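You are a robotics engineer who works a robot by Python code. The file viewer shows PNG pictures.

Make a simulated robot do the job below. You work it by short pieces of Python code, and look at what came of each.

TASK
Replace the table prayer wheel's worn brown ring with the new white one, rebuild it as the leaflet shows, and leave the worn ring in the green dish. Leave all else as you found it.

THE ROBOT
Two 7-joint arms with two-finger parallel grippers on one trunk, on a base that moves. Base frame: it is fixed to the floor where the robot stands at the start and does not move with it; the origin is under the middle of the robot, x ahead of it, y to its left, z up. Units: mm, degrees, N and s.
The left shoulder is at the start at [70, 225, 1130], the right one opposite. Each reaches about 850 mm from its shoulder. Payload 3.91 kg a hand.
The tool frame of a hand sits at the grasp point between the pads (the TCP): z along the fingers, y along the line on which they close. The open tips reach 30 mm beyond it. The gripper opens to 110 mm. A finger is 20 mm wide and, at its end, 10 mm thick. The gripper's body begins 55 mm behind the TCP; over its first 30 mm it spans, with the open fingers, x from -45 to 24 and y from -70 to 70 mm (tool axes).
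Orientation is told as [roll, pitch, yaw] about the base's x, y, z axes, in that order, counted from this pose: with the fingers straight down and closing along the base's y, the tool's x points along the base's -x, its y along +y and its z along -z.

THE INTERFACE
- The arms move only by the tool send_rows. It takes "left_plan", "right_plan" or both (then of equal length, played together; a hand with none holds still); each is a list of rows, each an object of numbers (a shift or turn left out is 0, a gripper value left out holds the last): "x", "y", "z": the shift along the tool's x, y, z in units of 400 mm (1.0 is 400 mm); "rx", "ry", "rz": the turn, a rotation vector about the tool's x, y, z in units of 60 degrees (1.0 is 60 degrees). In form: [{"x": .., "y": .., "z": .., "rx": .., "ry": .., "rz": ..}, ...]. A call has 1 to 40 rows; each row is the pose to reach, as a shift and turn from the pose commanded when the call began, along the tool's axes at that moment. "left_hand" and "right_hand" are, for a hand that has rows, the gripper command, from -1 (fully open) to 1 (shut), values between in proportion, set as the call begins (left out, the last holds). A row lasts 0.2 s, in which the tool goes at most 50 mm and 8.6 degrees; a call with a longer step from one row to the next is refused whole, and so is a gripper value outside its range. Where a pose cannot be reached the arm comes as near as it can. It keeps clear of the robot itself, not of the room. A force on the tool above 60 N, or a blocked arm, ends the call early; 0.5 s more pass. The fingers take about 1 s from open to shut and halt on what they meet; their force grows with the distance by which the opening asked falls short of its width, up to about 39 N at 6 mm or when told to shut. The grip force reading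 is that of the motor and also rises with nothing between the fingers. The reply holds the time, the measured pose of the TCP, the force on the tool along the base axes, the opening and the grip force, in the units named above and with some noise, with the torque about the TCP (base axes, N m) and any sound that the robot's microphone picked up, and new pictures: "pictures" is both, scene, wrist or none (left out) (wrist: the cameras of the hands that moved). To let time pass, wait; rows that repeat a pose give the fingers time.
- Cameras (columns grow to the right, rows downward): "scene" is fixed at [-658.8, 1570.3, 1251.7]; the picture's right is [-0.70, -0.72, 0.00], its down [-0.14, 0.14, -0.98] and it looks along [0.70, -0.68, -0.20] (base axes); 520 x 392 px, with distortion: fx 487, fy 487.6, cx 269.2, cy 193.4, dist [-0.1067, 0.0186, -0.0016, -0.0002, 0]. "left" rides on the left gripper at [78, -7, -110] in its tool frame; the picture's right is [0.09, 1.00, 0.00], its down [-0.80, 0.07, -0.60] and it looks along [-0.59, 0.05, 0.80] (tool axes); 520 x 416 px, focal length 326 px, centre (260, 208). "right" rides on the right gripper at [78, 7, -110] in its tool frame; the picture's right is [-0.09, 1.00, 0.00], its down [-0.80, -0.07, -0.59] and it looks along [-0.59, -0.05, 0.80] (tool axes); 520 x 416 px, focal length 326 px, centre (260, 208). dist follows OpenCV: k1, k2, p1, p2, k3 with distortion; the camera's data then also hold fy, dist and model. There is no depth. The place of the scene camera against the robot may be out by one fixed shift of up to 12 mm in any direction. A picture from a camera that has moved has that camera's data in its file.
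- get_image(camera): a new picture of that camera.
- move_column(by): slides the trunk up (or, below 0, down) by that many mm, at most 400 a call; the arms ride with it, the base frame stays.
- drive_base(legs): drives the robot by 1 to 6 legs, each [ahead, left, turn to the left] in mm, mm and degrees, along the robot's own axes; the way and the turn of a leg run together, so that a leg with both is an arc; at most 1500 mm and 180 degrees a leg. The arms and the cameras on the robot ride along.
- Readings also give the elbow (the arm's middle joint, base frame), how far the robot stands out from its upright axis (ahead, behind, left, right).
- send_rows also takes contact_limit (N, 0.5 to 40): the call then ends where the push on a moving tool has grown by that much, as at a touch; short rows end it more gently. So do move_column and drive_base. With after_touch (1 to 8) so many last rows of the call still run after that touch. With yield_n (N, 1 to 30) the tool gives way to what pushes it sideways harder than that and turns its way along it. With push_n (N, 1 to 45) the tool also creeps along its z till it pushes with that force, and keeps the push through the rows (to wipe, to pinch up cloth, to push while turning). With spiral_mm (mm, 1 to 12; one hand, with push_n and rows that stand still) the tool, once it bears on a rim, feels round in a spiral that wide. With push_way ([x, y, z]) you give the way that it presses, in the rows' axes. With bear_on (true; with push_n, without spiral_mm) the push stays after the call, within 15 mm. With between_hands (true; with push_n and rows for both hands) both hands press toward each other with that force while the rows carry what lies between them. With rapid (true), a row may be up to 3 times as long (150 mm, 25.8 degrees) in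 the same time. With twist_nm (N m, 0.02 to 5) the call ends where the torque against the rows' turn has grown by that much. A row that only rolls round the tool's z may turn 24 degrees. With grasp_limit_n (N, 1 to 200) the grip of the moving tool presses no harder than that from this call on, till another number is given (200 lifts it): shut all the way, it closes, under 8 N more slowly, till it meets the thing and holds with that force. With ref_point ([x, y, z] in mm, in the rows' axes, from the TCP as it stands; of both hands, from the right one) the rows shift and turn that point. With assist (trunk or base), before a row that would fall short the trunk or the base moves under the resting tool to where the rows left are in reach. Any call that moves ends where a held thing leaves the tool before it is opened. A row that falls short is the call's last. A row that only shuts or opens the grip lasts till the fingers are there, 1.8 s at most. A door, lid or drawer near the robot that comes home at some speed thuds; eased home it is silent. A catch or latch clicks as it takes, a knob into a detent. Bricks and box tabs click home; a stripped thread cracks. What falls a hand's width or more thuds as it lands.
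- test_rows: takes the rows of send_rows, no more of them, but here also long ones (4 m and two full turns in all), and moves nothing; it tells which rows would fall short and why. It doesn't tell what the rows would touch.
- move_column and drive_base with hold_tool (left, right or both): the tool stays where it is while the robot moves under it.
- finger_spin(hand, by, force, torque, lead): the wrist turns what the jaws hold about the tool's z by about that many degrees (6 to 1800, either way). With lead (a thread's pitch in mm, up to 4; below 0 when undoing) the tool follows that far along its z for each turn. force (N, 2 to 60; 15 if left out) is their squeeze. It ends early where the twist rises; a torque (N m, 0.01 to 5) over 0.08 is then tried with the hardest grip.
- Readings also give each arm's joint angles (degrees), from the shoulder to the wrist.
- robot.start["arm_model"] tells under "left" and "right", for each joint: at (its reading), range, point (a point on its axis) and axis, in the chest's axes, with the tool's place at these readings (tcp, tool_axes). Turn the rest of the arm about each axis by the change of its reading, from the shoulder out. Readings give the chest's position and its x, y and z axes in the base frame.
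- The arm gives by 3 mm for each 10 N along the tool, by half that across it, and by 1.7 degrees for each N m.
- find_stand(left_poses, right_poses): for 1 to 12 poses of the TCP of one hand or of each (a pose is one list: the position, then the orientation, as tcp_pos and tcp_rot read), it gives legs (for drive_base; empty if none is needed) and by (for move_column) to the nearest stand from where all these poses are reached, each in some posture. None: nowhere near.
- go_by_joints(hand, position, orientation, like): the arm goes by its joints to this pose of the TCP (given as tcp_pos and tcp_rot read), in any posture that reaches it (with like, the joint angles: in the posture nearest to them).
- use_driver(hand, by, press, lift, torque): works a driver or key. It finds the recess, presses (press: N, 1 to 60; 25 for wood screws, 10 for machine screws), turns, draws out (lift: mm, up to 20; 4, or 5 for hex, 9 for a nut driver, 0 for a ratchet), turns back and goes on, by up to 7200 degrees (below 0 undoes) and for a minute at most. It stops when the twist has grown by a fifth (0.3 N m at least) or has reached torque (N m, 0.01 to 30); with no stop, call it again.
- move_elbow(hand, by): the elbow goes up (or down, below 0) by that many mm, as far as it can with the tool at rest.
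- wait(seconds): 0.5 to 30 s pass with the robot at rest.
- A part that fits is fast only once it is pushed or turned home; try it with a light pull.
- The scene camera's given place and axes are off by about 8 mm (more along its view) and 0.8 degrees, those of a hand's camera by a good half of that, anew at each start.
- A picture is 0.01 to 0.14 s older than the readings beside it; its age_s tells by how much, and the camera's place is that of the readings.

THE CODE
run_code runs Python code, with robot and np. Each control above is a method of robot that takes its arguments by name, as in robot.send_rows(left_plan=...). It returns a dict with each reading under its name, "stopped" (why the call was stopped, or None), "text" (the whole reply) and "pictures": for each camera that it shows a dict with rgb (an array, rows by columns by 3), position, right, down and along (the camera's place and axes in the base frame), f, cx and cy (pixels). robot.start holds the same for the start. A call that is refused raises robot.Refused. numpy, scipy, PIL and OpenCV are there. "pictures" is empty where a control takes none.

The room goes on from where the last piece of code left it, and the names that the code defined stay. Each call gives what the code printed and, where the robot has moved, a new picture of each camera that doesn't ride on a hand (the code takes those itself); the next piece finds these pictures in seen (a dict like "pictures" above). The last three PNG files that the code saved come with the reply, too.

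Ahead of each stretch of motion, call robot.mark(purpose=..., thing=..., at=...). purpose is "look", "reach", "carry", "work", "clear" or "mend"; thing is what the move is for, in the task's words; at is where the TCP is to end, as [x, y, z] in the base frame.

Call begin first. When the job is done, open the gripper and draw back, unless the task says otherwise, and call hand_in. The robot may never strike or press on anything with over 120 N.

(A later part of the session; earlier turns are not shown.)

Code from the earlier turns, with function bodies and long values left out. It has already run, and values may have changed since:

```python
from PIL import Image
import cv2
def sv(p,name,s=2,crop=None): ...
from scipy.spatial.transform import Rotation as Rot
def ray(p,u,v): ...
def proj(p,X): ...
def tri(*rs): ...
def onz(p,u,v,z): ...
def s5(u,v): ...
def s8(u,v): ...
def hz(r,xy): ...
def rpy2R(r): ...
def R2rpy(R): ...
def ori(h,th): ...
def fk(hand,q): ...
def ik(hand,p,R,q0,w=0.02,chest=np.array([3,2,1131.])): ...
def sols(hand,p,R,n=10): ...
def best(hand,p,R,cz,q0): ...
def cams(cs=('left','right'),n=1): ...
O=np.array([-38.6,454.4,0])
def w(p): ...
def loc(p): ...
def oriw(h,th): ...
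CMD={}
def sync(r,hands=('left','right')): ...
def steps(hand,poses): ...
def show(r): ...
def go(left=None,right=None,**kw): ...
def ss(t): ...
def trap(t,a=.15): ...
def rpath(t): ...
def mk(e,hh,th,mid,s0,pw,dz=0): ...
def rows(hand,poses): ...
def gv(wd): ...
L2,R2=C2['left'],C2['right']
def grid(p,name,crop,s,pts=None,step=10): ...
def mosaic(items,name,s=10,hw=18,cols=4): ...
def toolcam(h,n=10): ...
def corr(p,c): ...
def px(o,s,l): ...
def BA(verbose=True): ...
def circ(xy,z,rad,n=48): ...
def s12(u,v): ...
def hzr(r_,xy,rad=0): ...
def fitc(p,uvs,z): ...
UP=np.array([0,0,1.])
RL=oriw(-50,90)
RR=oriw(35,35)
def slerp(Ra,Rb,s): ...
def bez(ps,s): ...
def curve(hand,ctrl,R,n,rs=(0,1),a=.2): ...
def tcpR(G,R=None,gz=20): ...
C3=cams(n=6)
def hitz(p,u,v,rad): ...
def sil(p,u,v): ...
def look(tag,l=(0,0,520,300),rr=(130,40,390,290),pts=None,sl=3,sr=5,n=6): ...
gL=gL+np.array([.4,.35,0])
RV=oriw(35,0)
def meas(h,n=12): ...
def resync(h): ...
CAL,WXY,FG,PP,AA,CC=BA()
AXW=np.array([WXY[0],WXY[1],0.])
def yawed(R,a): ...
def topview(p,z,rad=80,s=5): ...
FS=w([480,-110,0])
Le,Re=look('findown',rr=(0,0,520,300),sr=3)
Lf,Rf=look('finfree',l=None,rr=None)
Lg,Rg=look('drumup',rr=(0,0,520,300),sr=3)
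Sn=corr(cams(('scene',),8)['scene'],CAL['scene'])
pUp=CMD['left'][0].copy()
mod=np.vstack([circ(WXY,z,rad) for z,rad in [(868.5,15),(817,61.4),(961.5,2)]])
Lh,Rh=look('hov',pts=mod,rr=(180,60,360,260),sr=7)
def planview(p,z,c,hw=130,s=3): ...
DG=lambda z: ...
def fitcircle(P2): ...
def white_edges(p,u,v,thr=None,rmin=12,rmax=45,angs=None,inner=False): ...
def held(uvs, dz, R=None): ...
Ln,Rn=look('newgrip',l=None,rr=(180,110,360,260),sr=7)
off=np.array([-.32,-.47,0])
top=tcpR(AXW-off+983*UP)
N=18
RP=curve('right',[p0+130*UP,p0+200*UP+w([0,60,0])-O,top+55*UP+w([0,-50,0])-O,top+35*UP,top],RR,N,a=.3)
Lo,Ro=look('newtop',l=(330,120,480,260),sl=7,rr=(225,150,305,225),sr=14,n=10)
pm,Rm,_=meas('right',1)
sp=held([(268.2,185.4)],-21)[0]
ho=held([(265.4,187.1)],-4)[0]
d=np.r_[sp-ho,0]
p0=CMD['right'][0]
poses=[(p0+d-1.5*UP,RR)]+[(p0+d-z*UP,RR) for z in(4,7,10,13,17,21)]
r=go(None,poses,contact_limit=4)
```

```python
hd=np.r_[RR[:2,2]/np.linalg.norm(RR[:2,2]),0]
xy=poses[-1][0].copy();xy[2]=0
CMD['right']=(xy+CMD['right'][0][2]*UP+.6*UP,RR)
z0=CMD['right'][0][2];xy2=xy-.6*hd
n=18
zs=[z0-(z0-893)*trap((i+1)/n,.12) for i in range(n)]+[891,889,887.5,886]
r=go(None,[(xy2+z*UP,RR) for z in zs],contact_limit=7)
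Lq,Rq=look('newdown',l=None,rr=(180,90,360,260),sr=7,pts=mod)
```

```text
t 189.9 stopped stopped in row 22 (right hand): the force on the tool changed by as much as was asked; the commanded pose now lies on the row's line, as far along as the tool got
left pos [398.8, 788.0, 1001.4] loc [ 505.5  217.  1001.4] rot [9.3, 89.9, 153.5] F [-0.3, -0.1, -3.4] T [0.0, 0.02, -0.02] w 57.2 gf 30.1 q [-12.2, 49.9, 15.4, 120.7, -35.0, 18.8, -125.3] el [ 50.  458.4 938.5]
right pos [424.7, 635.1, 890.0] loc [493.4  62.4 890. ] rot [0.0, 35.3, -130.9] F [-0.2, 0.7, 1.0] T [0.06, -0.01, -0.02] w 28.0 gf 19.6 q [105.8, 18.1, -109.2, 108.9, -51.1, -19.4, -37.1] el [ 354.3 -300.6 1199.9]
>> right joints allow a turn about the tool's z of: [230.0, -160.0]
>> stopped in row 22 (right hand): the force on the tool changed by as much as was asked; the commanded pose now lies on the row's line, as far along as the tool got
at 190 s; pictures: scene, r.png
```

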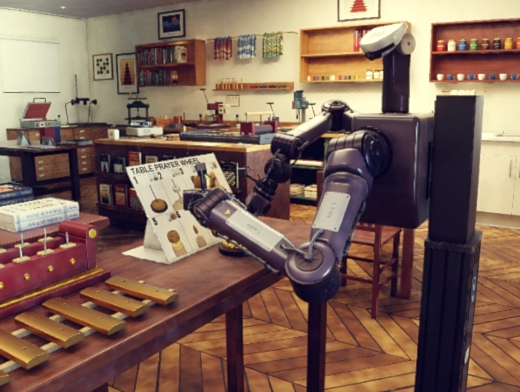

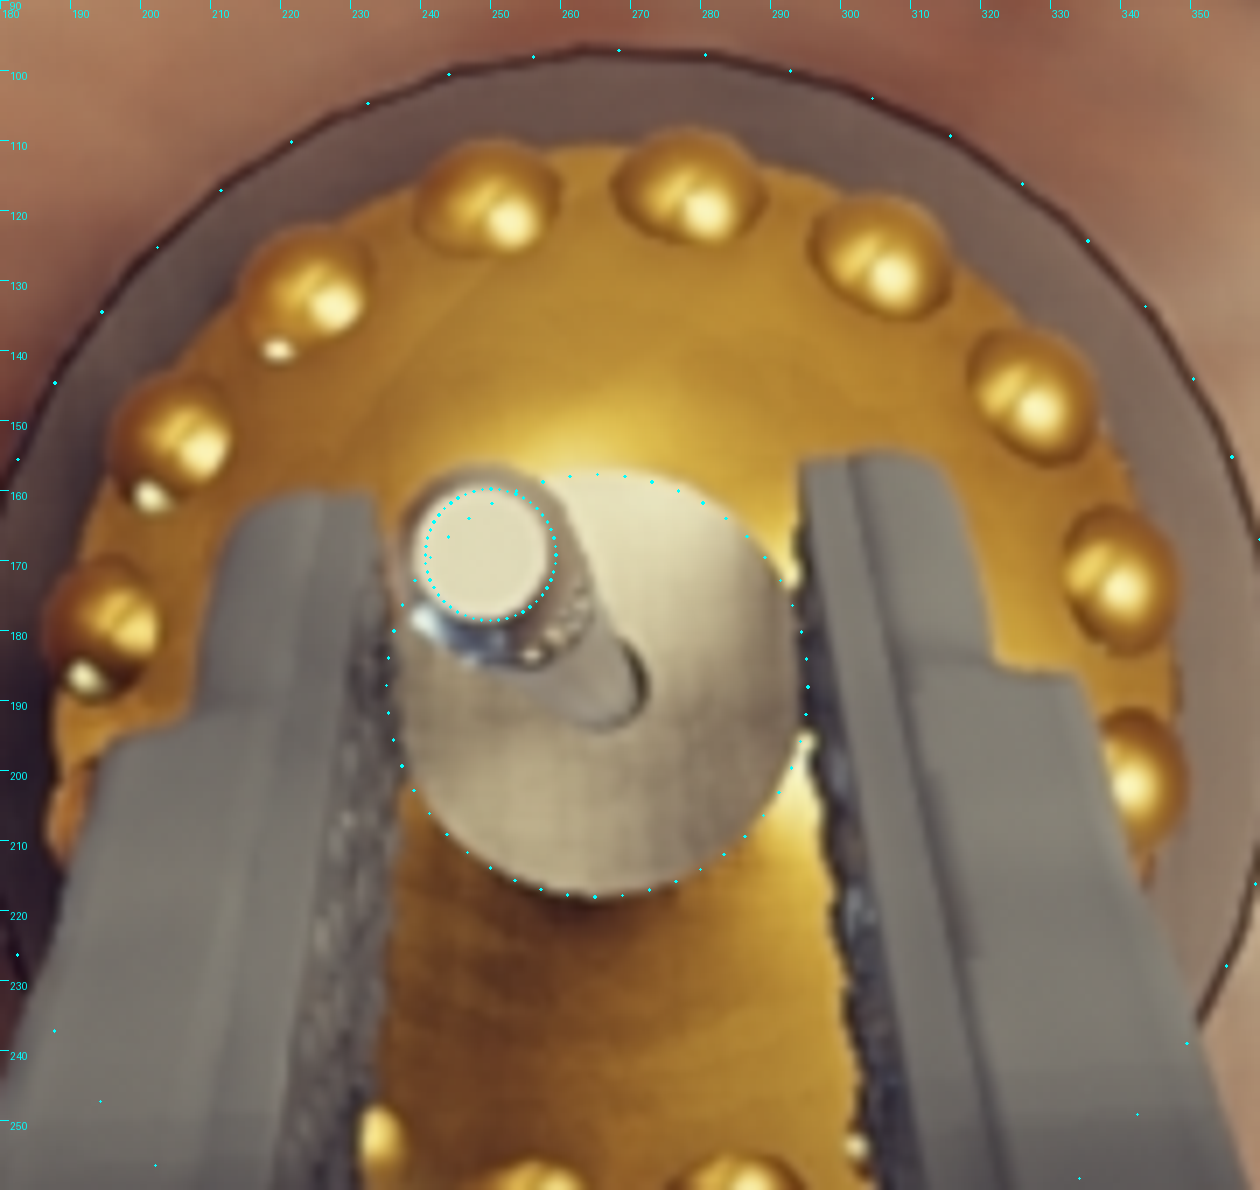

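```python
robot.mark(purpose='clear',thing='new white ring',at=tcpR(AXW+873*UP).round(0).tolist())
CMD['right']=(np.array([424.9,635.0,889.8]),RR)
r=go(None,[CMD['right']]*2,right_hand=gv(46))
Lr,Rr=look('ringfree',l=None,rr=(180,90,360,260),sr=5,pts=mod)
FT,_=tri(ray(Rg,797/3,405/3),ray(Lo,330+673/7,120+645/7),ray(Rf,190+463/6,120+592/6));print('finial tip',FT,_,FS)
n=21;p0=CMD['right'][0]
FSx=np.array([FT[0],FT[1],0])
RP=curve('right',[p0-85*RR[:,2]-15*UP,w([430,-30,935]),FSx+935*UP,FSx+872*UP],RV,n,(.15,.85),a=.3)
LP=[CMD['left']]*7+curve('left',[pUp],RL,n-7,a=.4)
for (p,R),(q,Q) in zip(LP,RP):
    g=[q+Q@[10,y,30] for y in(-23,23)];cam=q+Q@[78,7,-110]
    print(loc(q).round(0),[round(np.linalg.norm((x-AXW)[:2])) for x in g],round(g[0][2]),'cam-drum',round(np.linalg.norm((cam-p)[:2])),'cam-axis',round(np.linalg.norm((cam-AXW)[:2])),round(cam[2]))
print(steps('right',RP),robot.test_rows(left_plan=rows('left',LP),right_plan=rows('right',RP))['text'])
```

```text
t 190.9 stopped None
left pos [398.7, 787.9, 1001.4] loc [ 505.4  216.9 1001.4] rot [9.0, 89.9, 153.1] F [0.2, -1.2, -4.1] T [0.0, 0.01, 0.0] w 57.2 gf 30.1 q [-12.2, 49.9, 15.4, 120.7, -35.0, 18.8, -125.3] el [ 50.  458.4 938.5]
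right pos [426.2, 634.8, 891.5] loc [494.7  61.7 891.5] rot [0.1, 35.2, -130.9] F [1.1, 0.3, 0.8] T [-0.01, -0.03, -0.01] w 46.1 gf 0.1 q [105.8, 18.1, -109.2, 109.0, -51.2, -19.4, -36.9] el [ 348.6 -300.1 1200. ]
>> right joints allow a turn about the tool's z of: [230.0, -160.0]
finial tip [455.4 466.2 841.8] [1.1, 0.8, 0.3] [453.73621863 464.64928398   0.        ]
[493.  62. 891.] [27, 27] 872 cam-drum 162 cam-axis 13 1026
[491.  60. 893.] [25, 26] 875 cam-drum 163 cam-axis 15 1028
[487.  58. 898.] [24, 25] 879 cam-drum 166 cam-axis 19 1033
[483.  53. 904.] [22, 24] 885 cam-drum 171 cam-axis 25 1038
[477.  46. 910.] [21, 28] 892 cam-drum 178 cam-axis 34 1045
[470.  37. 917.] [25, 36] 898 cam-drum 188 cam-axis 45 1052
[464.  24. 924.] [34, 49] 904 cam-drum 198 cam-axis 55 1058
[459.  10. 928.] [45, 65] 907 cam-drum 206 cam-axis 62 1062
[456.  -5. 930.] [59, 81] 907 cam-drum 210 cam-axis 69 1063
[455. -20. 931.] [73, 98] 906 cam-drum 211 cam-axis 76 1061
[456. -36. 930.] [88, 115] 904 cam-drum 208 cam-axis 83 1057
[459. -51. 928.] [102, 131] 900 cam-drum 204 cam-axis 93 1050
[463. -66. 924.] [116, 147] 895 cam-drum 197 cam-axis 104 1041
[468. -80. 918.] [129, 161] 889 cam-drum 191 cam-axis 116 1032
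[473. -92. 910.] [140, 173] 880 cam-drum 186 cam-axis 127 1021
[ 477. -100.  901.] [147, 182] 871 cam-drum 179 cam-axis 137 1011
[ 480. -106.  891.] [152, 187] 861 cam-drum 171 cam-axis 143 1001
[ 481. -108.  883.] [154, 189] 853 cam-drum 164 cam-axis 145 993
[ 482. -109.  877.] [155, 190] 847 cam-drum 158 cam-axis 146 987
[ 482. -109.  873.] [155, 190] 843 cam-drum 154 cam-axis 146 983
[ 482. -109.  872.] [155, 190] 842 cam-drum 152 cam-axis 146 982
(np.float64(15.603893511437553), np.float64(5.085979100997141)) every row is in reach
at 191 s; pictures: scene, r.png
```

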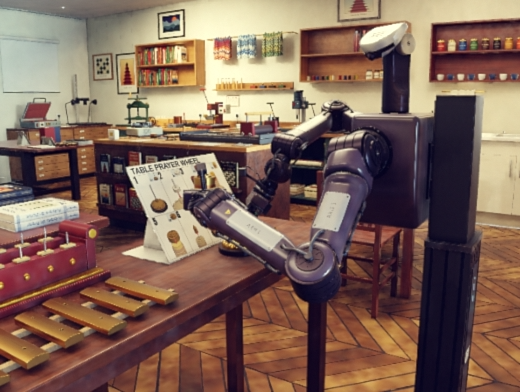

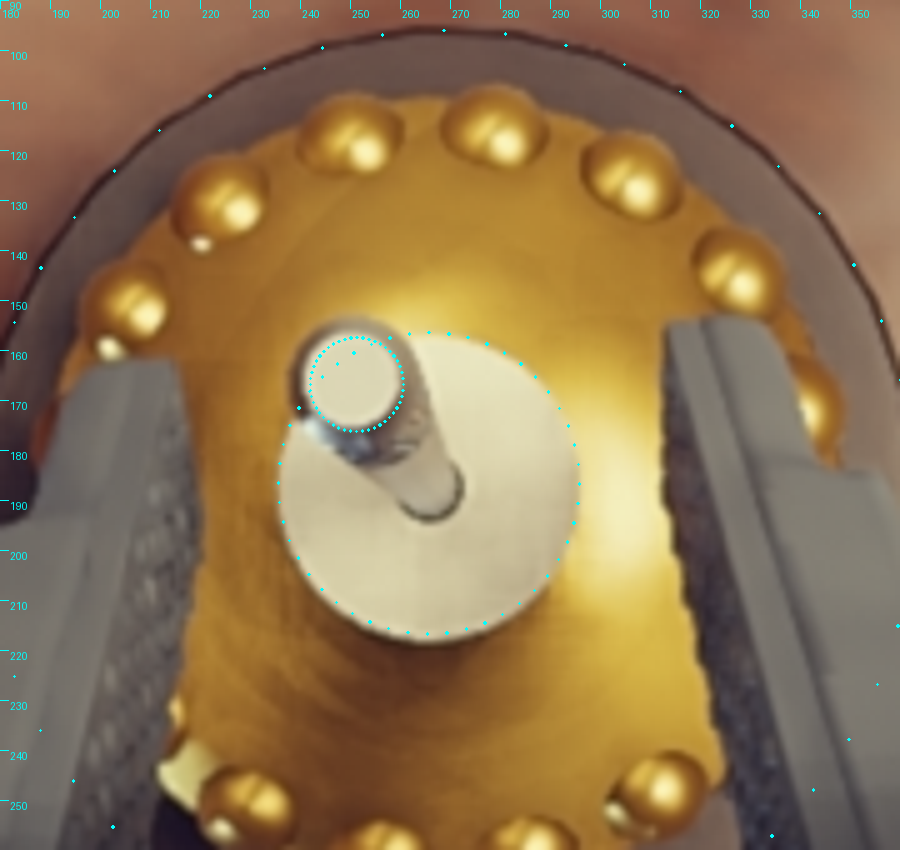

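```python
robot.mark(purpose='carry',thing='drum with scroll and lid',at=gL.round(0).tolist())
r=go(LP,RP,right_hand=gv(42))
Ls,Rs=look('back',rr=(130,40,390,290),sr=4,n=10)
pm,Rm,_=meas('left',1);print('L meas-cmd',(pm-CMD['left'][0]).round(2),Rot.from_matrix(Rm@RL.T).as_rotvec(degrees=True).round(2),'read-cmd',(np.array(r['left_tcp_pos'])-CMD['left'][0]).round(2))
print('cam diff',(Ls['position']-Lg['position']).round(2))
def shift(a,b,box):
    u0,v0,u1,v1=box;A=cv2.cvtColor(a['rgb'].astype(np.float32),cv2.COLOR_RGB2GRAY);B=cv2.cvtColor(b['rgb'].astype(np.float32),cv2.COLOR_RGB2GRAY)
    T=A[v0:v1,u0:u1];res=cv2.matchTemplate(B,T,cv2.TM_CCOEFF_NORMED);sub=res[max(0,v0-8):v0+9,max(0,u0-8):u0+9];j,i=np.unravel_index(sub.argmax(),sub.shape)
    W=np.array([[1,0,max(0,u0-8)+i],[0,1,max(0,v0-8)+j]],np.float32)
    cc,W=cv2.findTransformECC(T,B,W,cv2.MOTION_TRANSLATION,(3,100,1e-5),None,3)
    return (W[:,2]-[u0,v0]).round(2),round(cc,3)
for nm,box in dict(three=(6,6,45,50),icon=(95,6,145,45),drum3=(78,50,135,105),base3=(92,115,160,150),fin=(45,195,100,245),far=(228,6,310,40),lid=(215,55,340,115),flower=(210,195,330,262)).items(): print(nm,shift(Lg,Ls,box))
```

```text
t 195.5 stopped None
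left pos [427.2, 644.9, 1002.2] loc [ 498.2   71.3 1002.2] rot [-14.6, 89.8, 129.5] F [-0.1, 0.3, -3.8] T [0.03, 0.02, 0.02] w 57.2 gf 30.1 q [2.4, 39.8, -10.9, 128.0, -28.3, -5.1, -131.3] el [104.4 413.2 895.3]
right pos [455.8, 466.1, 871.3] loc [ 482.4 -109.1  871.3] rot [-0.1, 0.1, -130.7] F [-0.5, 0.3, 0.9] T [0.0, -0.02, 0.02] w 42.0 gf 0.2 q [113.0, 26.5, -118.1, 100.6, -69.0, 16.7, -52.9] el [ 327.8 -342.5 1227.7]
>> left joints allow a turn about the tool's z of: [50.0, -320.0]
>> right joints allow a turn about the tool's z of: [230.0, -130.0]
L meas-cmd [ 1.89 -0.9   0.98] [ 0.14  0.1  -0.11] read-cmd [ 0.37 -1.95  2.2 ]
cam diff [-0.3  -0.09 -0.41]
three (array([-0.39,  0.98]), 0.998)
icon (array([-0.4 ,  0.74]), 0.996)
drum3 (array([-0.38,  0.79]), 0.999)
base3 (array([-0.31,  0.75]), 0.992)
fin (array([-0.35,  0.83]), 0.997)
far (array([-0.04,  0.1 ]), 0.992)
lid (array([-0.11,  0.03]), 0.986)
flower (array([-0.08, -0.  ]), 0.992)
at 196 s; pictures: scene, l.png, r.png
```

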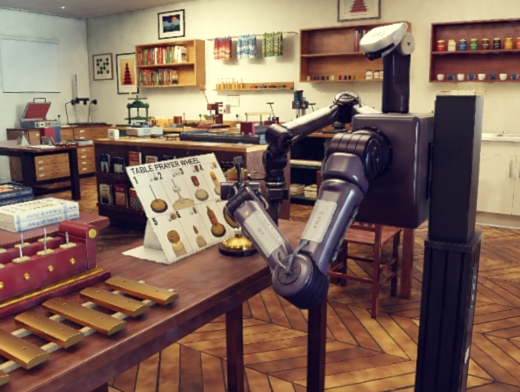

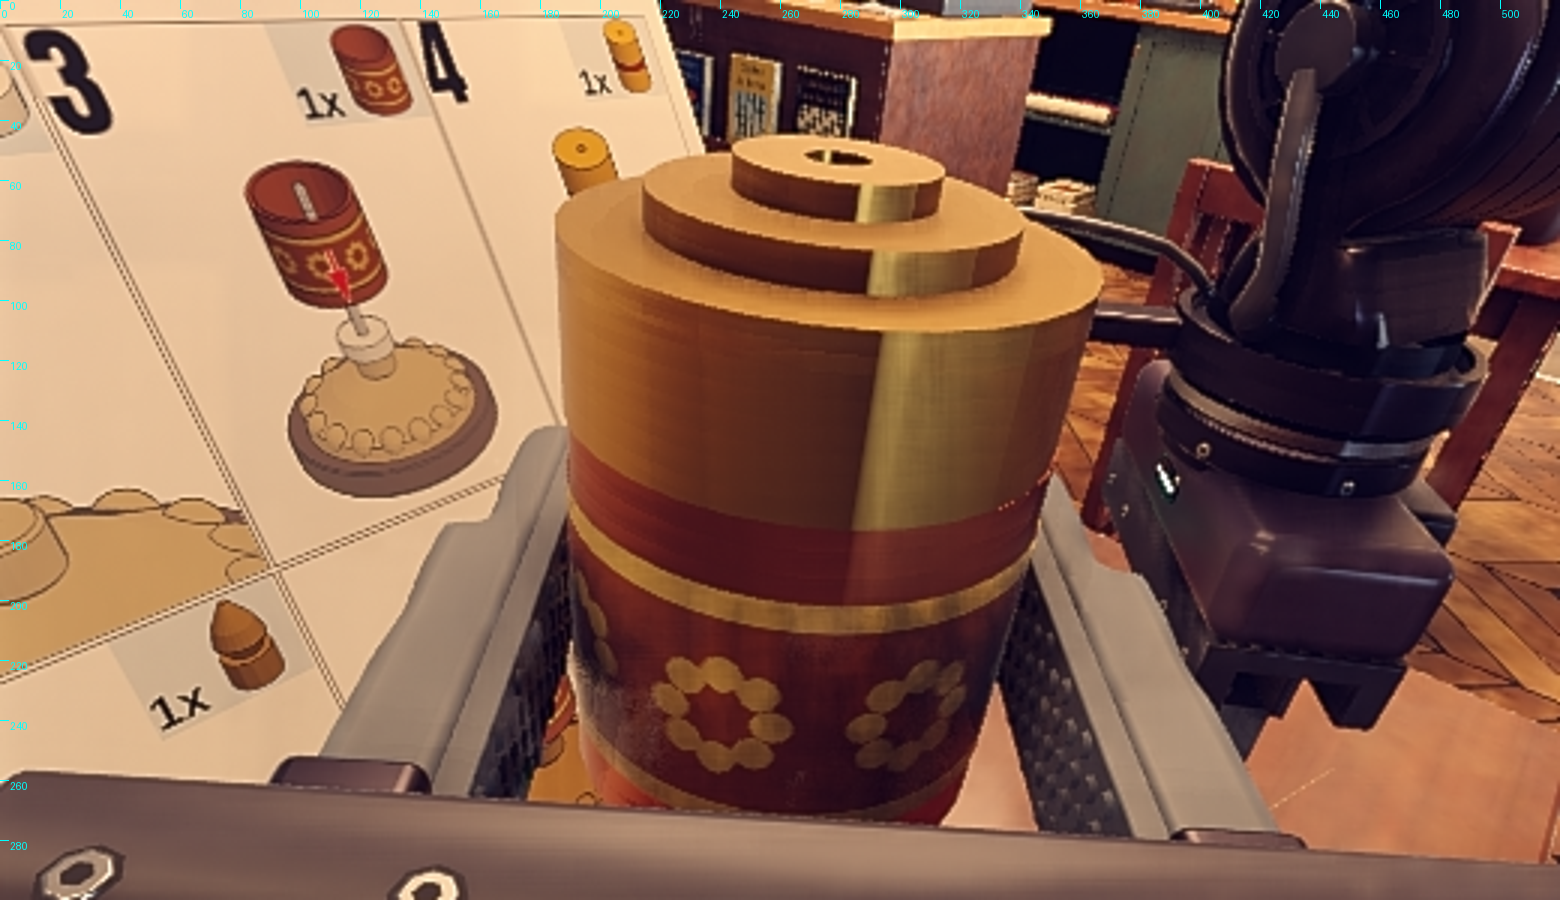

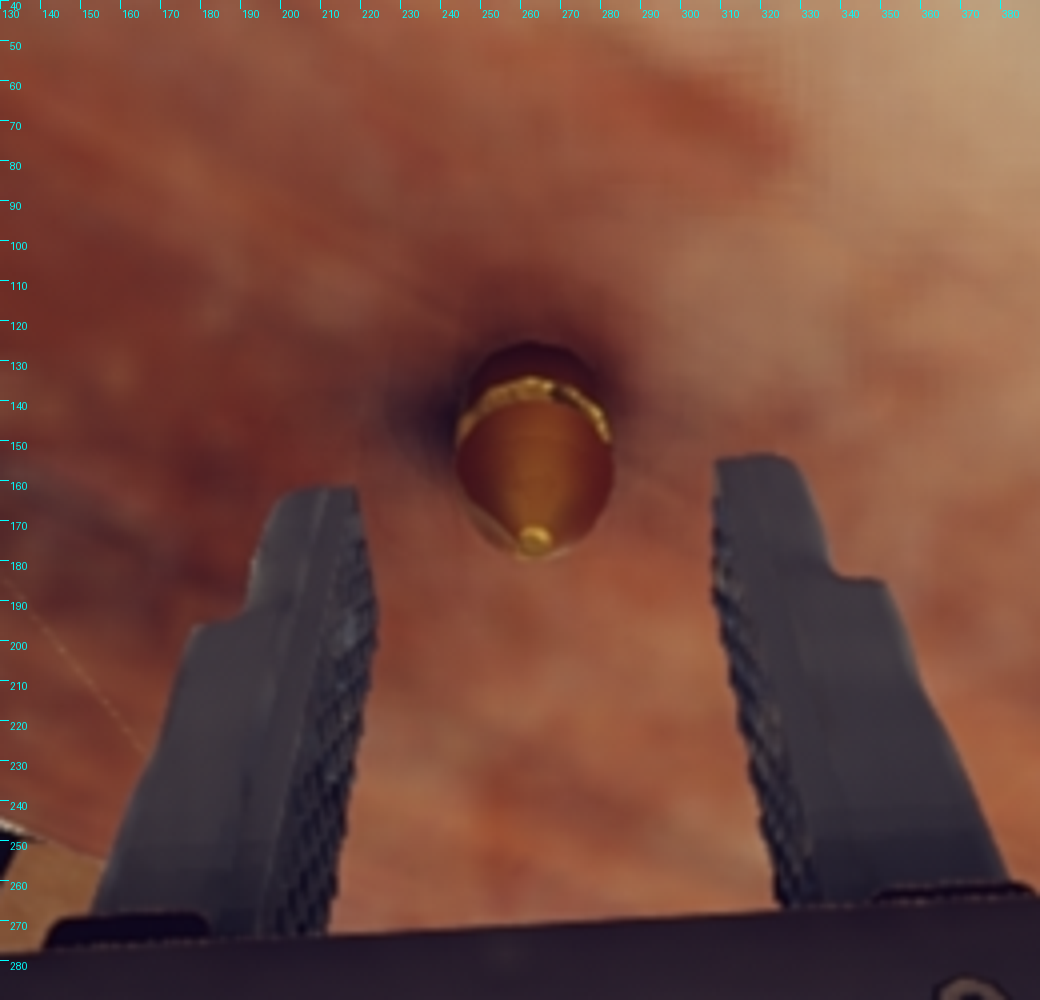

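```python
print('lid during lift',shift(Le,Lg,(215,62,340,115)),shift(Le,Lg,(210,195,330,262)))
fw=RL[:,2]
base=pUp.copy();base[2]=0
r=go([(base-1.0*fw+z*UP,RL) for z in(997,993,990,987,984,981,978,975)],None,contact_limit=4)
Lt,Rt=look('ins1',rr=None)
print('lid',shift(Ls,Lt,(215,62,340,115)),'drum',shift(Ls,Lt,(210,195,330,262)))
```

```text
lid during lift (array([0.25, 0.29]), 0.965) (array([-0.11, -0.04]), 0.972)
t 197.5 stopped None
left pos [426.5, 646.5, 976.8] loc [497.9  73.  976.8] rot [-2.0, 89.9, 141.9] F [0.6, -0.2, -4.8] T [0.0, 0.03, 0.0] w 57.2 gf 29.6 q [-0.8, 38.6, -11.4, 126.1, -27.1, -2.7, -135.7] el [ 87.2 410.8 891.1]
right pos [455.8, 466.2, 871.6] loc [ 482.4 -109.   871.6] rot [-0.1, 0.1, -130.7] F [0.0, -0.6, 0.1] T [0.01, 0.02, 0.02] w 42.0 gf 0.1 q [113.0, 26.5, -118.0, 100.6, -69.0, 16.7, -52.9] el [ 327.8 -342.5 1227.7]
>> left joints allow a turn about the tool's z of: [40.0, -320.0]
lid (array([-0.03,  0.04]), 0.987) drum (array([-0.01, -0.04]), 0.99)
at 198 s; pictures: scene, l.png
```

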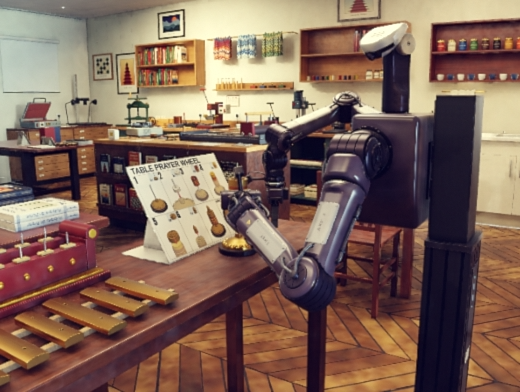

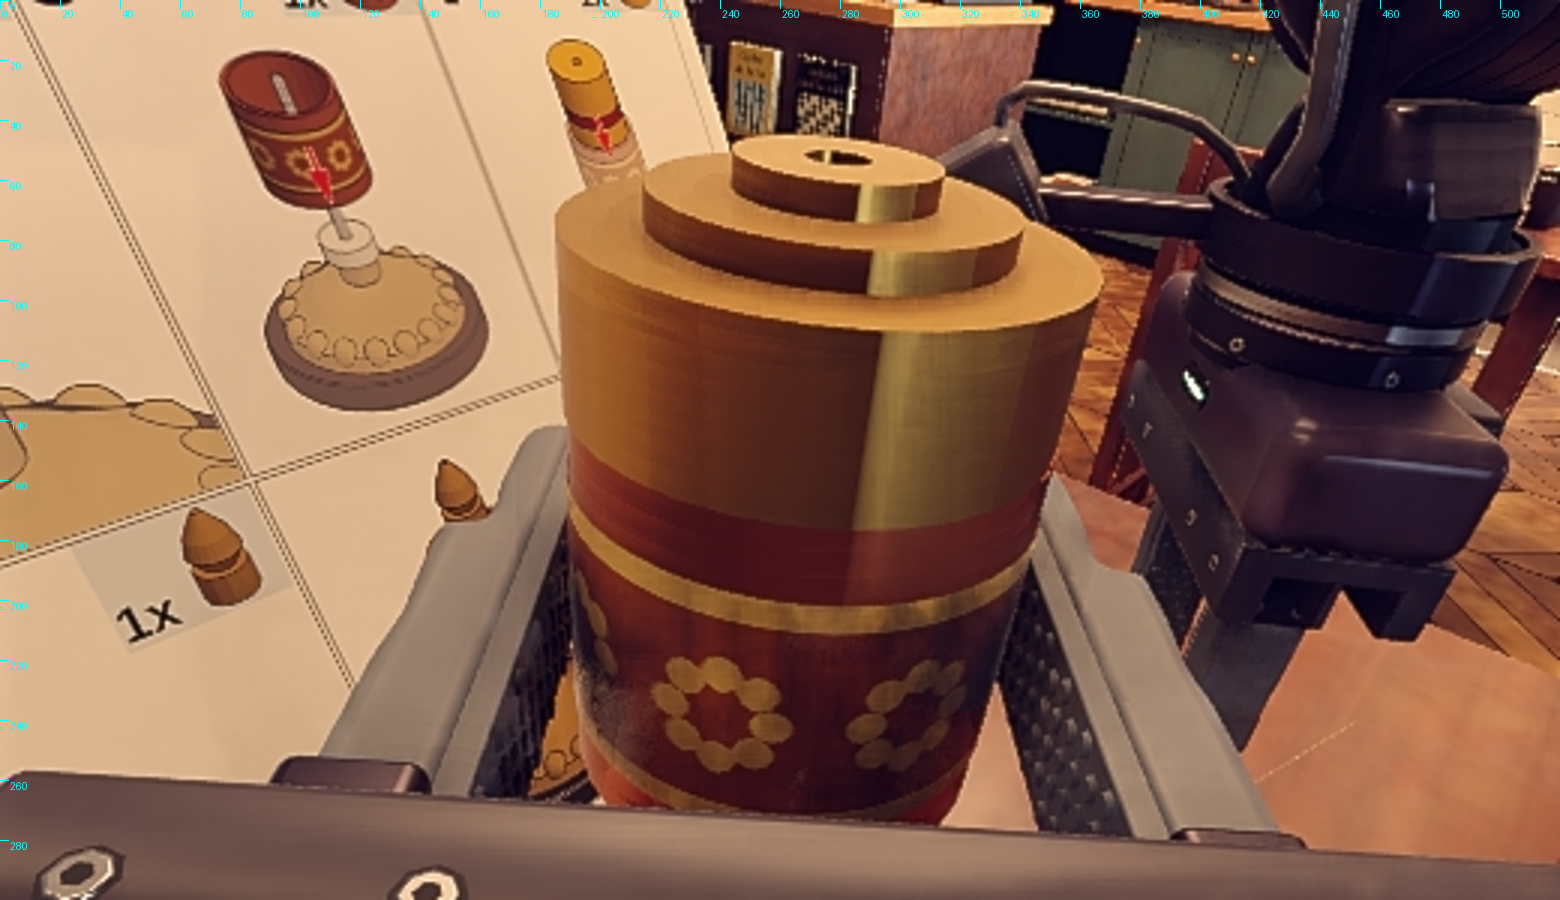

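```python
n=13
def lp(z): return (base-np.clip((z-894)/90,0,1)*1.0*fw-.2*fw*(z<950)+z*UP,RL)
r=go([lp(975-65*trap((i+1)/n,.15)) for i in range(n)],None,contact_limit=5)
Lu,Ru=look('ins2',l=(140,0,400,290),sl=4,rr=None)
print('lid',shift(Ls,Lu,(215,62,340,115)),'drum',shift(Ls,Lu,(210,195,330,262)))
```

```text
t 198.8 stopped stopped in row 4 (left hand): the force on the tool changed by as much as was asked; the commanded pose now lies on the row's line, as far along as the tool got
left pos [426.2, 646.5, 971.3] loc [497.6  73.1 971.3] rot [-10.5, 89.9, 133.5] F [0.5, -0.2, -1.9] T [0.01, 0.02, 0.02] w 57.2 gf 30.0 q [-1.1, 38.6, -11.8, 125.6, -26.6, -2.3, -136.4] el [ 87.1 407.5 888.5]
right pos [455.8, 466.1, 871.4] loc [ 482.4 -109.1  871.4] rot [-0.1, 0.1, -130.7] F [0.1, -0.3, 0.0] T [0.01, 0.02, 0.0] w 42.0 gf 0.0 q [113.0, 26.4, -118.1, 100.6, -69.0, 16.7, -52.9] el [ 327.8 -342.5 1227.7]
>> left joints allow a turn about the tool's z of: [40.0, -320.0]
>> stopped in row 4 (left hand): the force on the tool changed by as much as was asked; the commanded pose now lies on the row's line, as far along as the tool got
lid (array([-0.03,  0.05]), 0.986) drum (array([-0.03, -0.02]), 0.992)
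at 199 s; pictures: scene, l.png
```

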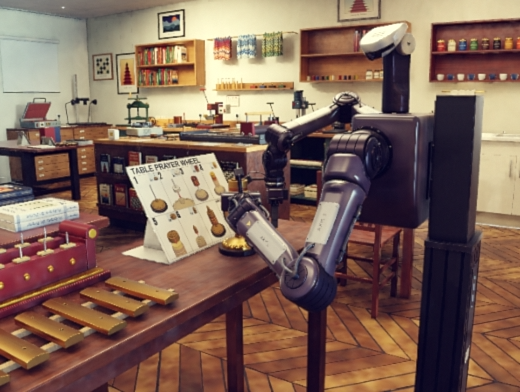

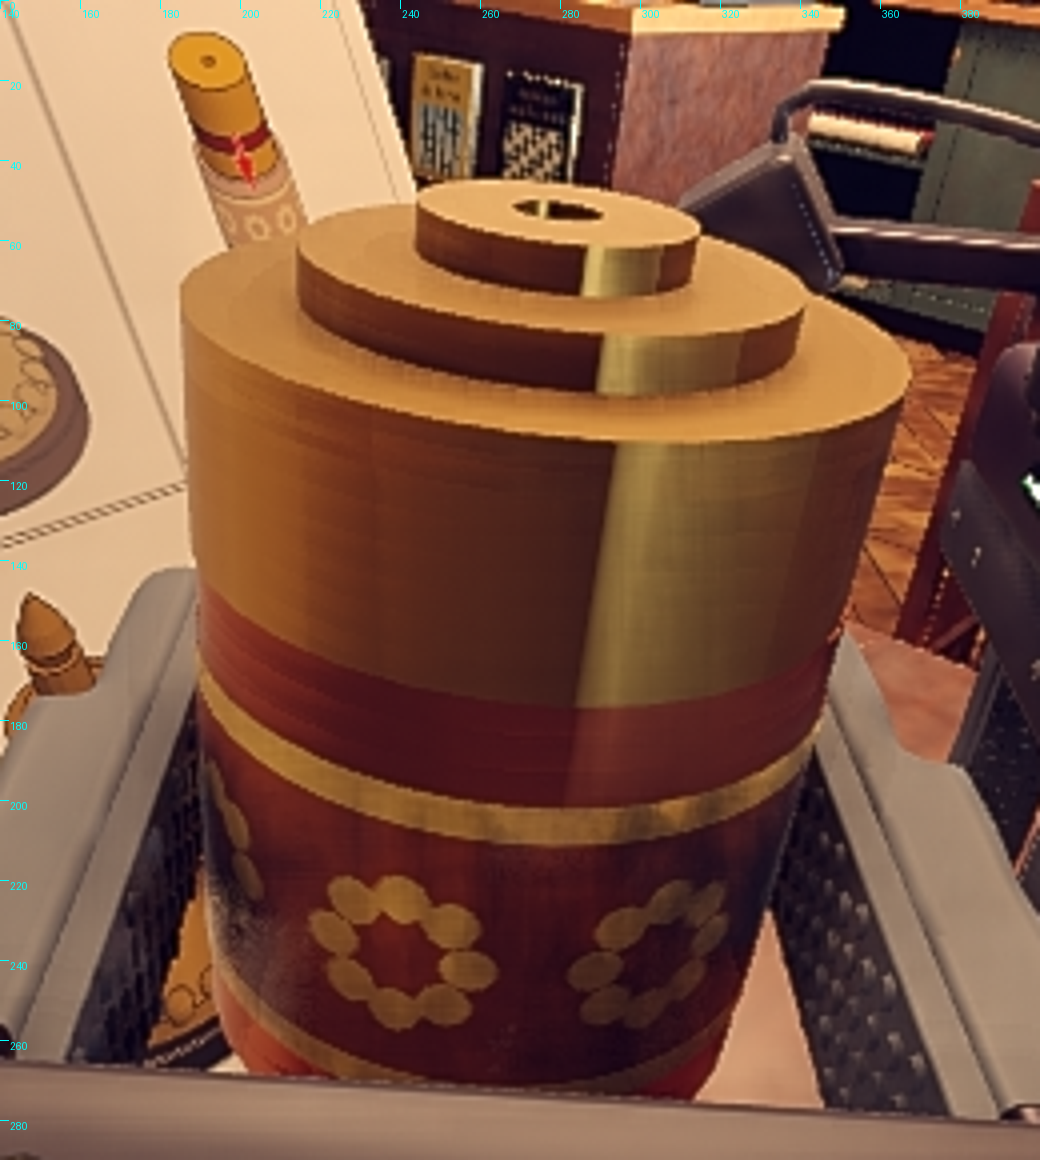

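```python
r=robot.wait(seconds=1.0);show(r)
Sn2=corr(cams(('scene',),10)['scene'],CAL['scene'])
Image.fromarray(np.hstack([np.array(grid(x,None,(210,205,270,265),12)) for x in(Sn,Sn2)])).save('a.png')
```

```text
t 199.8 stopped None
left pos [426.0, 646.5, 971.3] loc [497.4  73.1 971.3] rot [-97.2, 89.9, 46.9] F [1.9, 0.8, -0.9] T [0.02, -0.07, -0.04] w 57.2 gf 29.6 q [-1.3, 38.6, -11.8, 125.7, -26.4, -2.2, -136.6] el [ 85.  406.8 892. ]
right pos [455.9, 466.1, 871.5] loc [ 482.5 -109.1  871.5] rot [-0.1, 0.1, -130.7] F [0.7, 0.4, 0.3] T [-0.01, 0.02, -0.04] w 42.0 gf 0.0 q [113.0, 26.5, -118.0, 100.7, -69.0, 16.7, -52.9] el [ 327.8 -342.5 1227.7]
at 200 s; pictures: scene, a.png
```

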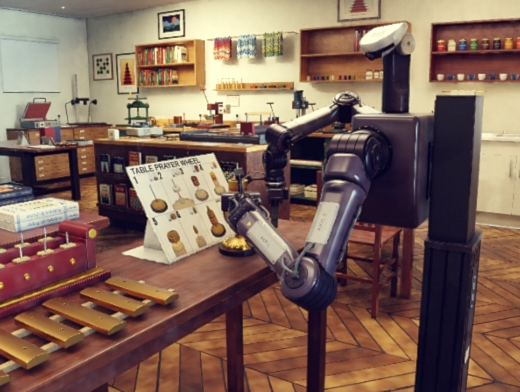

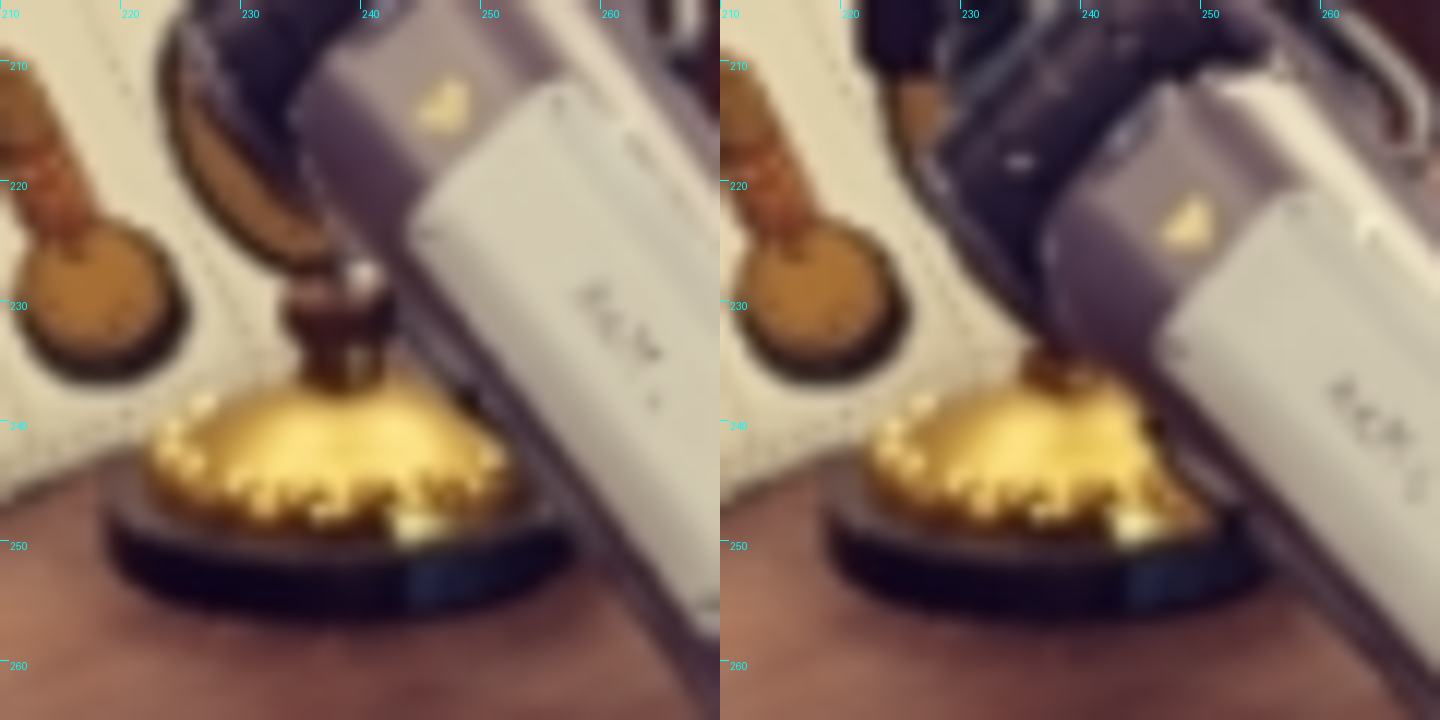

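```python
CMD['left']=lp(970.0);dd=np.array([.55,.25,0])
r=go([(lp(z)[0]+dd,RL) for z in(970,969,967,964,960,956)],None,contact_limit=5)
Lu,Ru=look('ins3',l=(140,0,400,290),sl=4,rr=None)
print('lid',shift(Ls,Lu,(215,62,340,115)),'drum',shift(Ls,Lu,(210,195,330,262)))
```

```text
t 201.2 stopped stopped in row 4 (left hand): the force on the tool changed by as much as was asked; the commanded pose now lies on the row's line, as far along as the tool got
left pos [426.0, 646.6, 971.3] loc [497.4  73.2 971.3] rot [-163.4, 90.0, -19.4] F [-0.7, 0.3, 0.5] T [0.02, 0.01, -0.01] w 57.2 gf 30.2 q [-1.2, 38.6, -11.9, 125.5, -26.4, -2.0, -136.5] el [ 86.5 408.8 890.6]
right pos [455.5, 466.1, 871.5] loc [ 482.1 -109.   871.5] rot [-0.1, 0.1, -130.7] F [0.0, -0.1, -0.3] T [0.01, 0.01, -0.03] w 42.0 gf 0.0 q [113.0, 26.4, -118.1, 100.5, -69.0, 16.7, -52.9] el [ 327.8 -342.5 1227.7]
>> left joints allow a turn about the tool's z of: [40.0, -320.0]
>> stopped in row 4 (left hand): the force on the tool changed by as much as was asked; the commanded pose now lies on the row's line, as far along as the tool got
lid (array([-0.03,  0.07]), 0.985) drum (array([ 0.15, -0.1 ]), 0.966)
at 201 s; pictures: scene, l.png
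```

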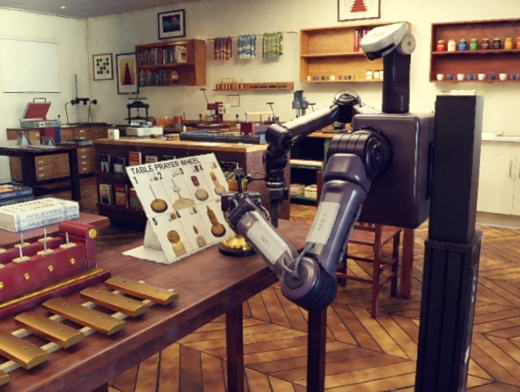

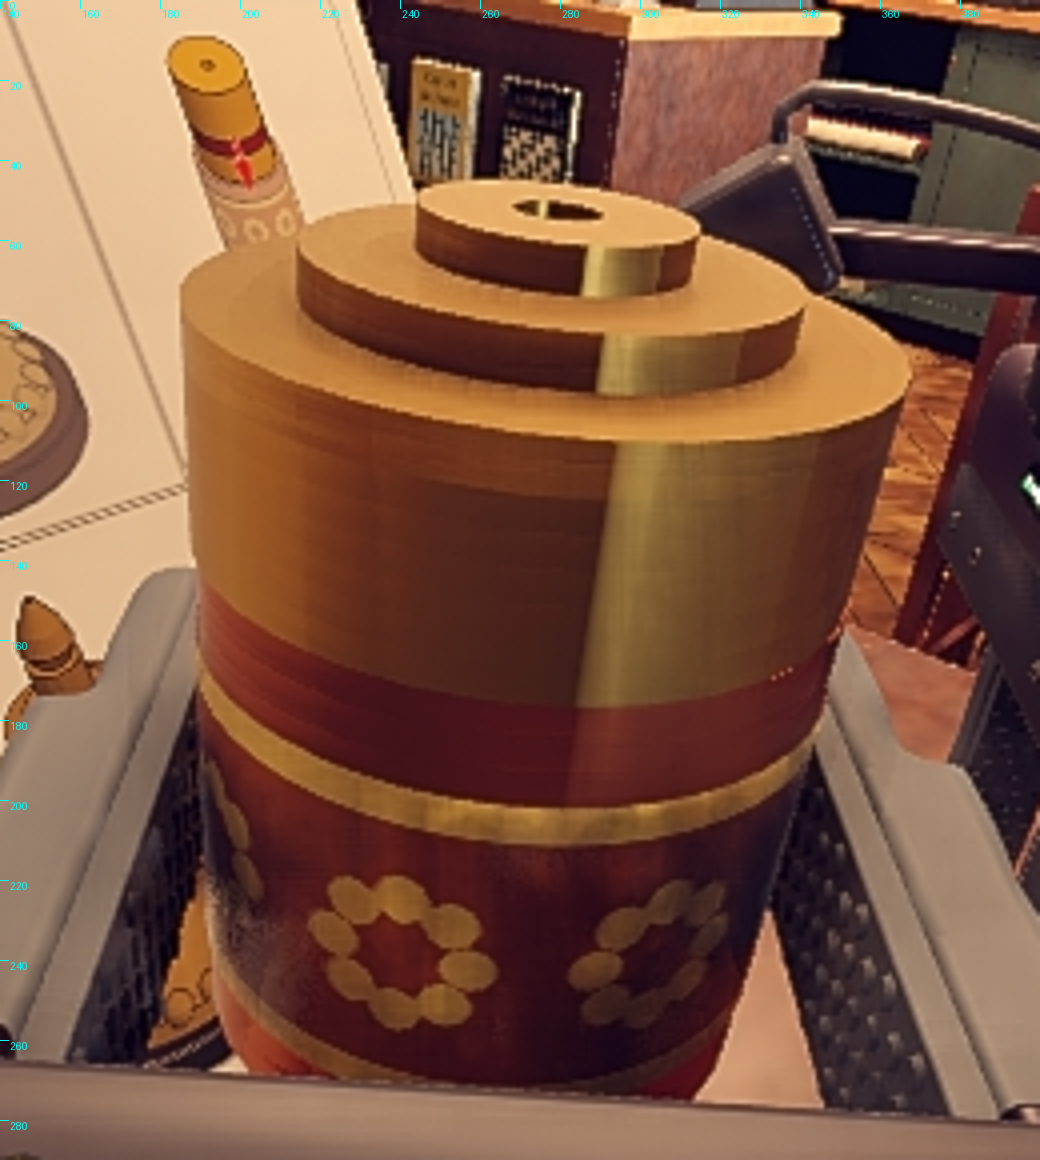

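```python
Lnow,_=look('blk',l=None,rr=None,n=12)
IM={'seat':Lf,'seat2':Le,'now':Lnow,'ins1':Lt,'back':Ls,'up':Lg,'park':Lh,'L3':corr(C3['left'],CAL['left']),'L2':corr(L2,CAL['left'])}
pl=np.array([PP[k] for k in('lfR','lfL','above','f6','f7')]);c0=pl.mean(0);n0=np.linalg.svd(pl-c0)[2][2];n0*=np.sign(n0[2]);print(n0,(pl-c0)@n0)
e1=np.cross([0,0,1],n0);e1/=np.linalg.norm(e1);e2=np.cross(n0,e1)
sc=2.0;us=np.arange(-260,260,1/sc);vs=np.arange(230,-90,-1/sc);UU,VV=np.meshgrid(us,vs)
PW=c0+UU.reshape(-1,1)*e1+VV.reshape(-1,1)*e2
def maskfor(k):
    m=np.ones((416,520),np.uint8)
    if k=='L2': polys=[[(0,245),(115,132),(145,132),(148,180),(105,262),(355,272),(375,200),(385,155),(430,150),(520,150),(520,416),(0,416)]]
    elif k=='L3': polys=[[(0,243),(70,163),(115,132),(145,132),(148,180),(100,258),(150,260),(183,230),(183,45),(238,35),(238,0),(350,0),(365,80),(345,150),(520,150),(520,416),(0,416)]]
    else: polys=[[(0,254),(90,250),(135,175),(170,138),(182,138),(182,62),(238,42),(238,0 if 'seat' in k else 42),(320,0 if 'seat' in k else 42),(370,85),(360,150),(520,150),(520,416),(0,416)]]
    cv2.fillPoly(m,[np.array(p,np.int32) for p in polys],0);return m
def gray(p): return cv2.cvtColor(np.clip(p['rgb'],0,255).astype(np.float32),cv2.COLOR_RGB2GRAY)
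REC={}
for k,p in IM.items():
    uv=proj(p,PW).reshape(*UU.shape,2).astype(np.float32)-.5
    REC[k]=(cv2.remap(gray(p),uv[...,0],uv[...,1],cv2.INTER_CUBIC),cv2.remap(maskfor(k),uv[...,0],uv[...,1],cv2.INTER_NEAREST))
Image.fromarray(np.vstack([np.hstack([np.clip(REC[k][0]*(.4+.6*REC[k][1]),0,255).astype(np.uint8) for k in ks]) for ks in(('seat','now'),('L3','L2'))])).resize((1560,960)).save('a.png')
```

```text
[-0.83623297 -0.23071203  0.49748002] [ 0.29759294 -0.49479529 -0.51801988  1.24310948 -0.52788725]
at 201 s; pictures: a.png
```

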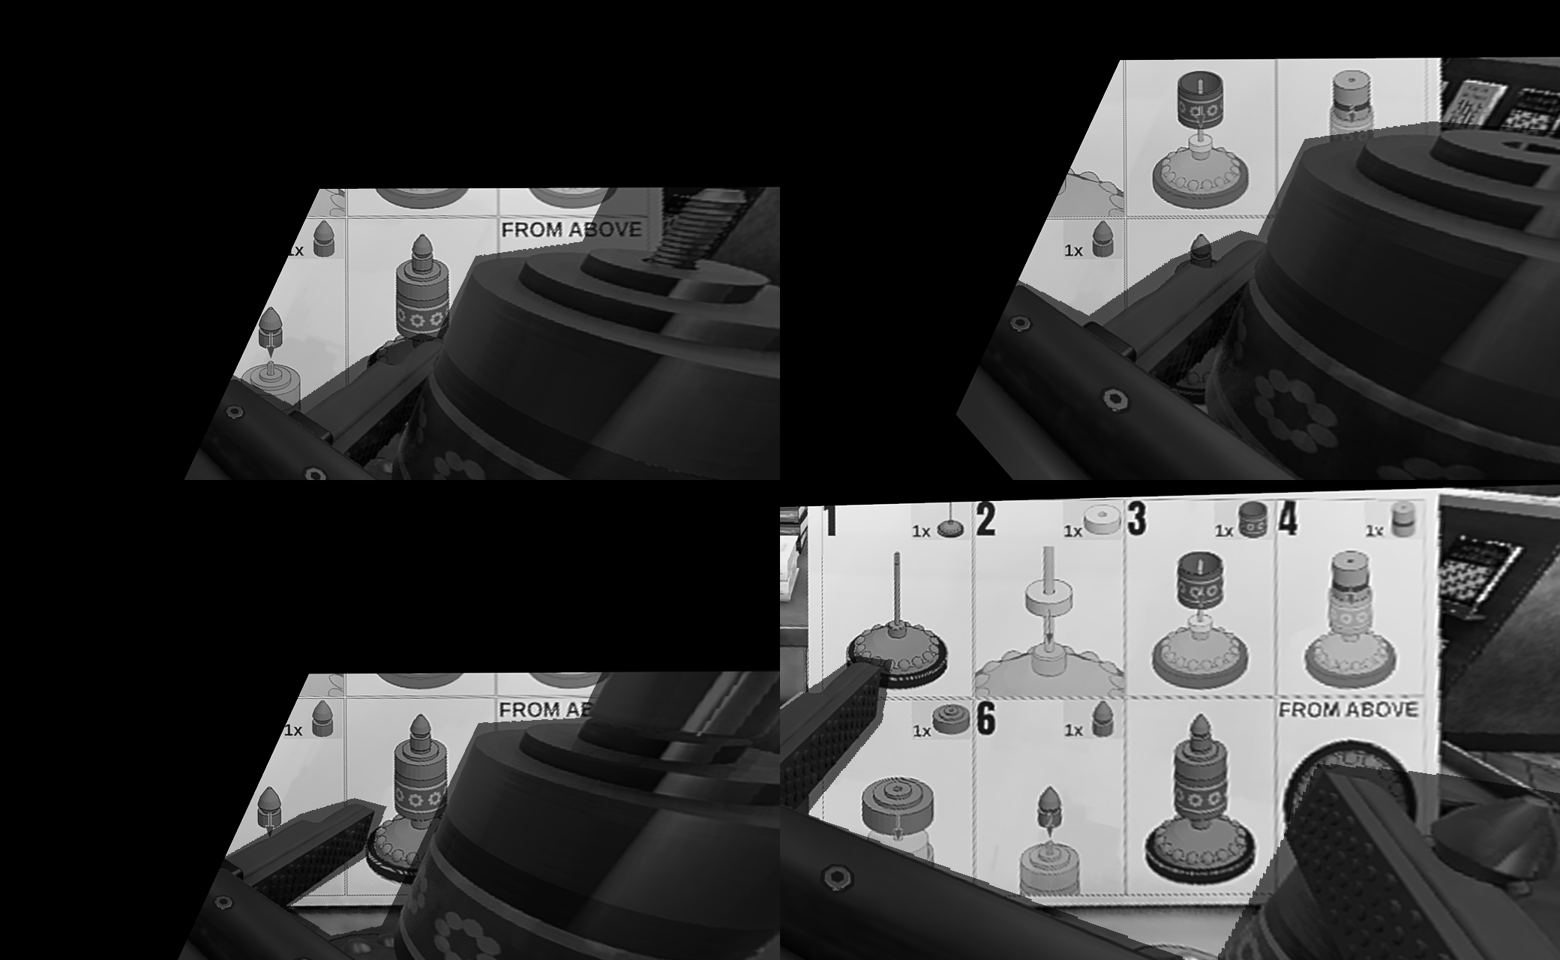

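```python
from scipy.ndimage import gaussian_filter
def ecc(A,B,x,y,hw,dx=0,dy=0,srch=8):
    T=A[y-hw:y+hw+1,x-hw:x+hw+1]
    x0,y0=max(0,x+dx-hw-srch),max(0,y+dy-hw-srch)
    Sx=B[y0:y+dy+hw+srch+1,x0:x+dx+hw+srch+1]
    if T.shape!=(2*hw+1,)*2 or min(Sx.shape)<2*hw+3: return None
    res=cv2.matchTemplate(Sx,T,cv2.TM_CCOEFF_NORMED);j,i=np.unravel_index(res.argmax(),res.shape)
    try: cc,W=cv2.findTransformECC(T,B,np.array([[1,0,x0+i],[0,1,y0+j]],np.float32),cv2.MOTION_TRANSLATION,(3,60,1e-5),None,1)
    except Exception: return None
    return W[0,2]+hw,W[1,2]+hw,cc
G={k:gaussian_filter(REC[k][0],1.6) for k in REC};M={k:cv2.erode(REC[k][1],np.ones((33,33),np.uint8),borderValue=0) for k in REC}
leaf=np.zeros_like(M['L2']);leaf[30:540,60:855]=1
cs=cv2.goodFeaturesToTrack(G['L2'],300,.01,16,mask=(M['L2']*leaf),blockSize=13)[:,0].astype(int)
obs=[];lp_=[]
def plpt(x,y): return np.array([us[0]+x/sc,vs[0]-y/sc])
for x,y in cs:
    o=[('L2',x,y)]
    for k in IM:
        if k!='L2' and M[k][y,x]:
            m=ecc(G['L2'],G[k],x,y,14)
            if m and m[2]>.93: o.append((k,m[0],m[1]))
    if len(o)>1:
        for k,a,b in o:
            q=plpt(a,b);obs.append((k,len(lp_),*proj(IM[k],c0+q[0]*e1+q[1]*e2)[0]))
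        lp_.append(plpt(x,y))
from collections import Counter;print(Counter(o[0] for o in obs))
# far features, seen from the views with the same orientation
GR={k:gaussian_filter(gray(IM[k]),.7) for k in IM}
Image.fromarray(np.hstack([np.array(grid(IM[k],None,(220,0,520,160),2.6)) for k in('now','L3')])).save('a.png')
Image.fromarray(np.hstack([np.array(grid(IM[k],None,(220,0,520,160),2.6)) for k in('seat','park')])).save('b.png')
```

```text
Counter({'L2': 121, 'park': 50, 'back': 47, 'up': 47, 'now': 45, 'ins1': 44, 'seat': 31, 'seat2': 31, 'L3': 23})
at 201 s; pictures: a.png, b.png
```

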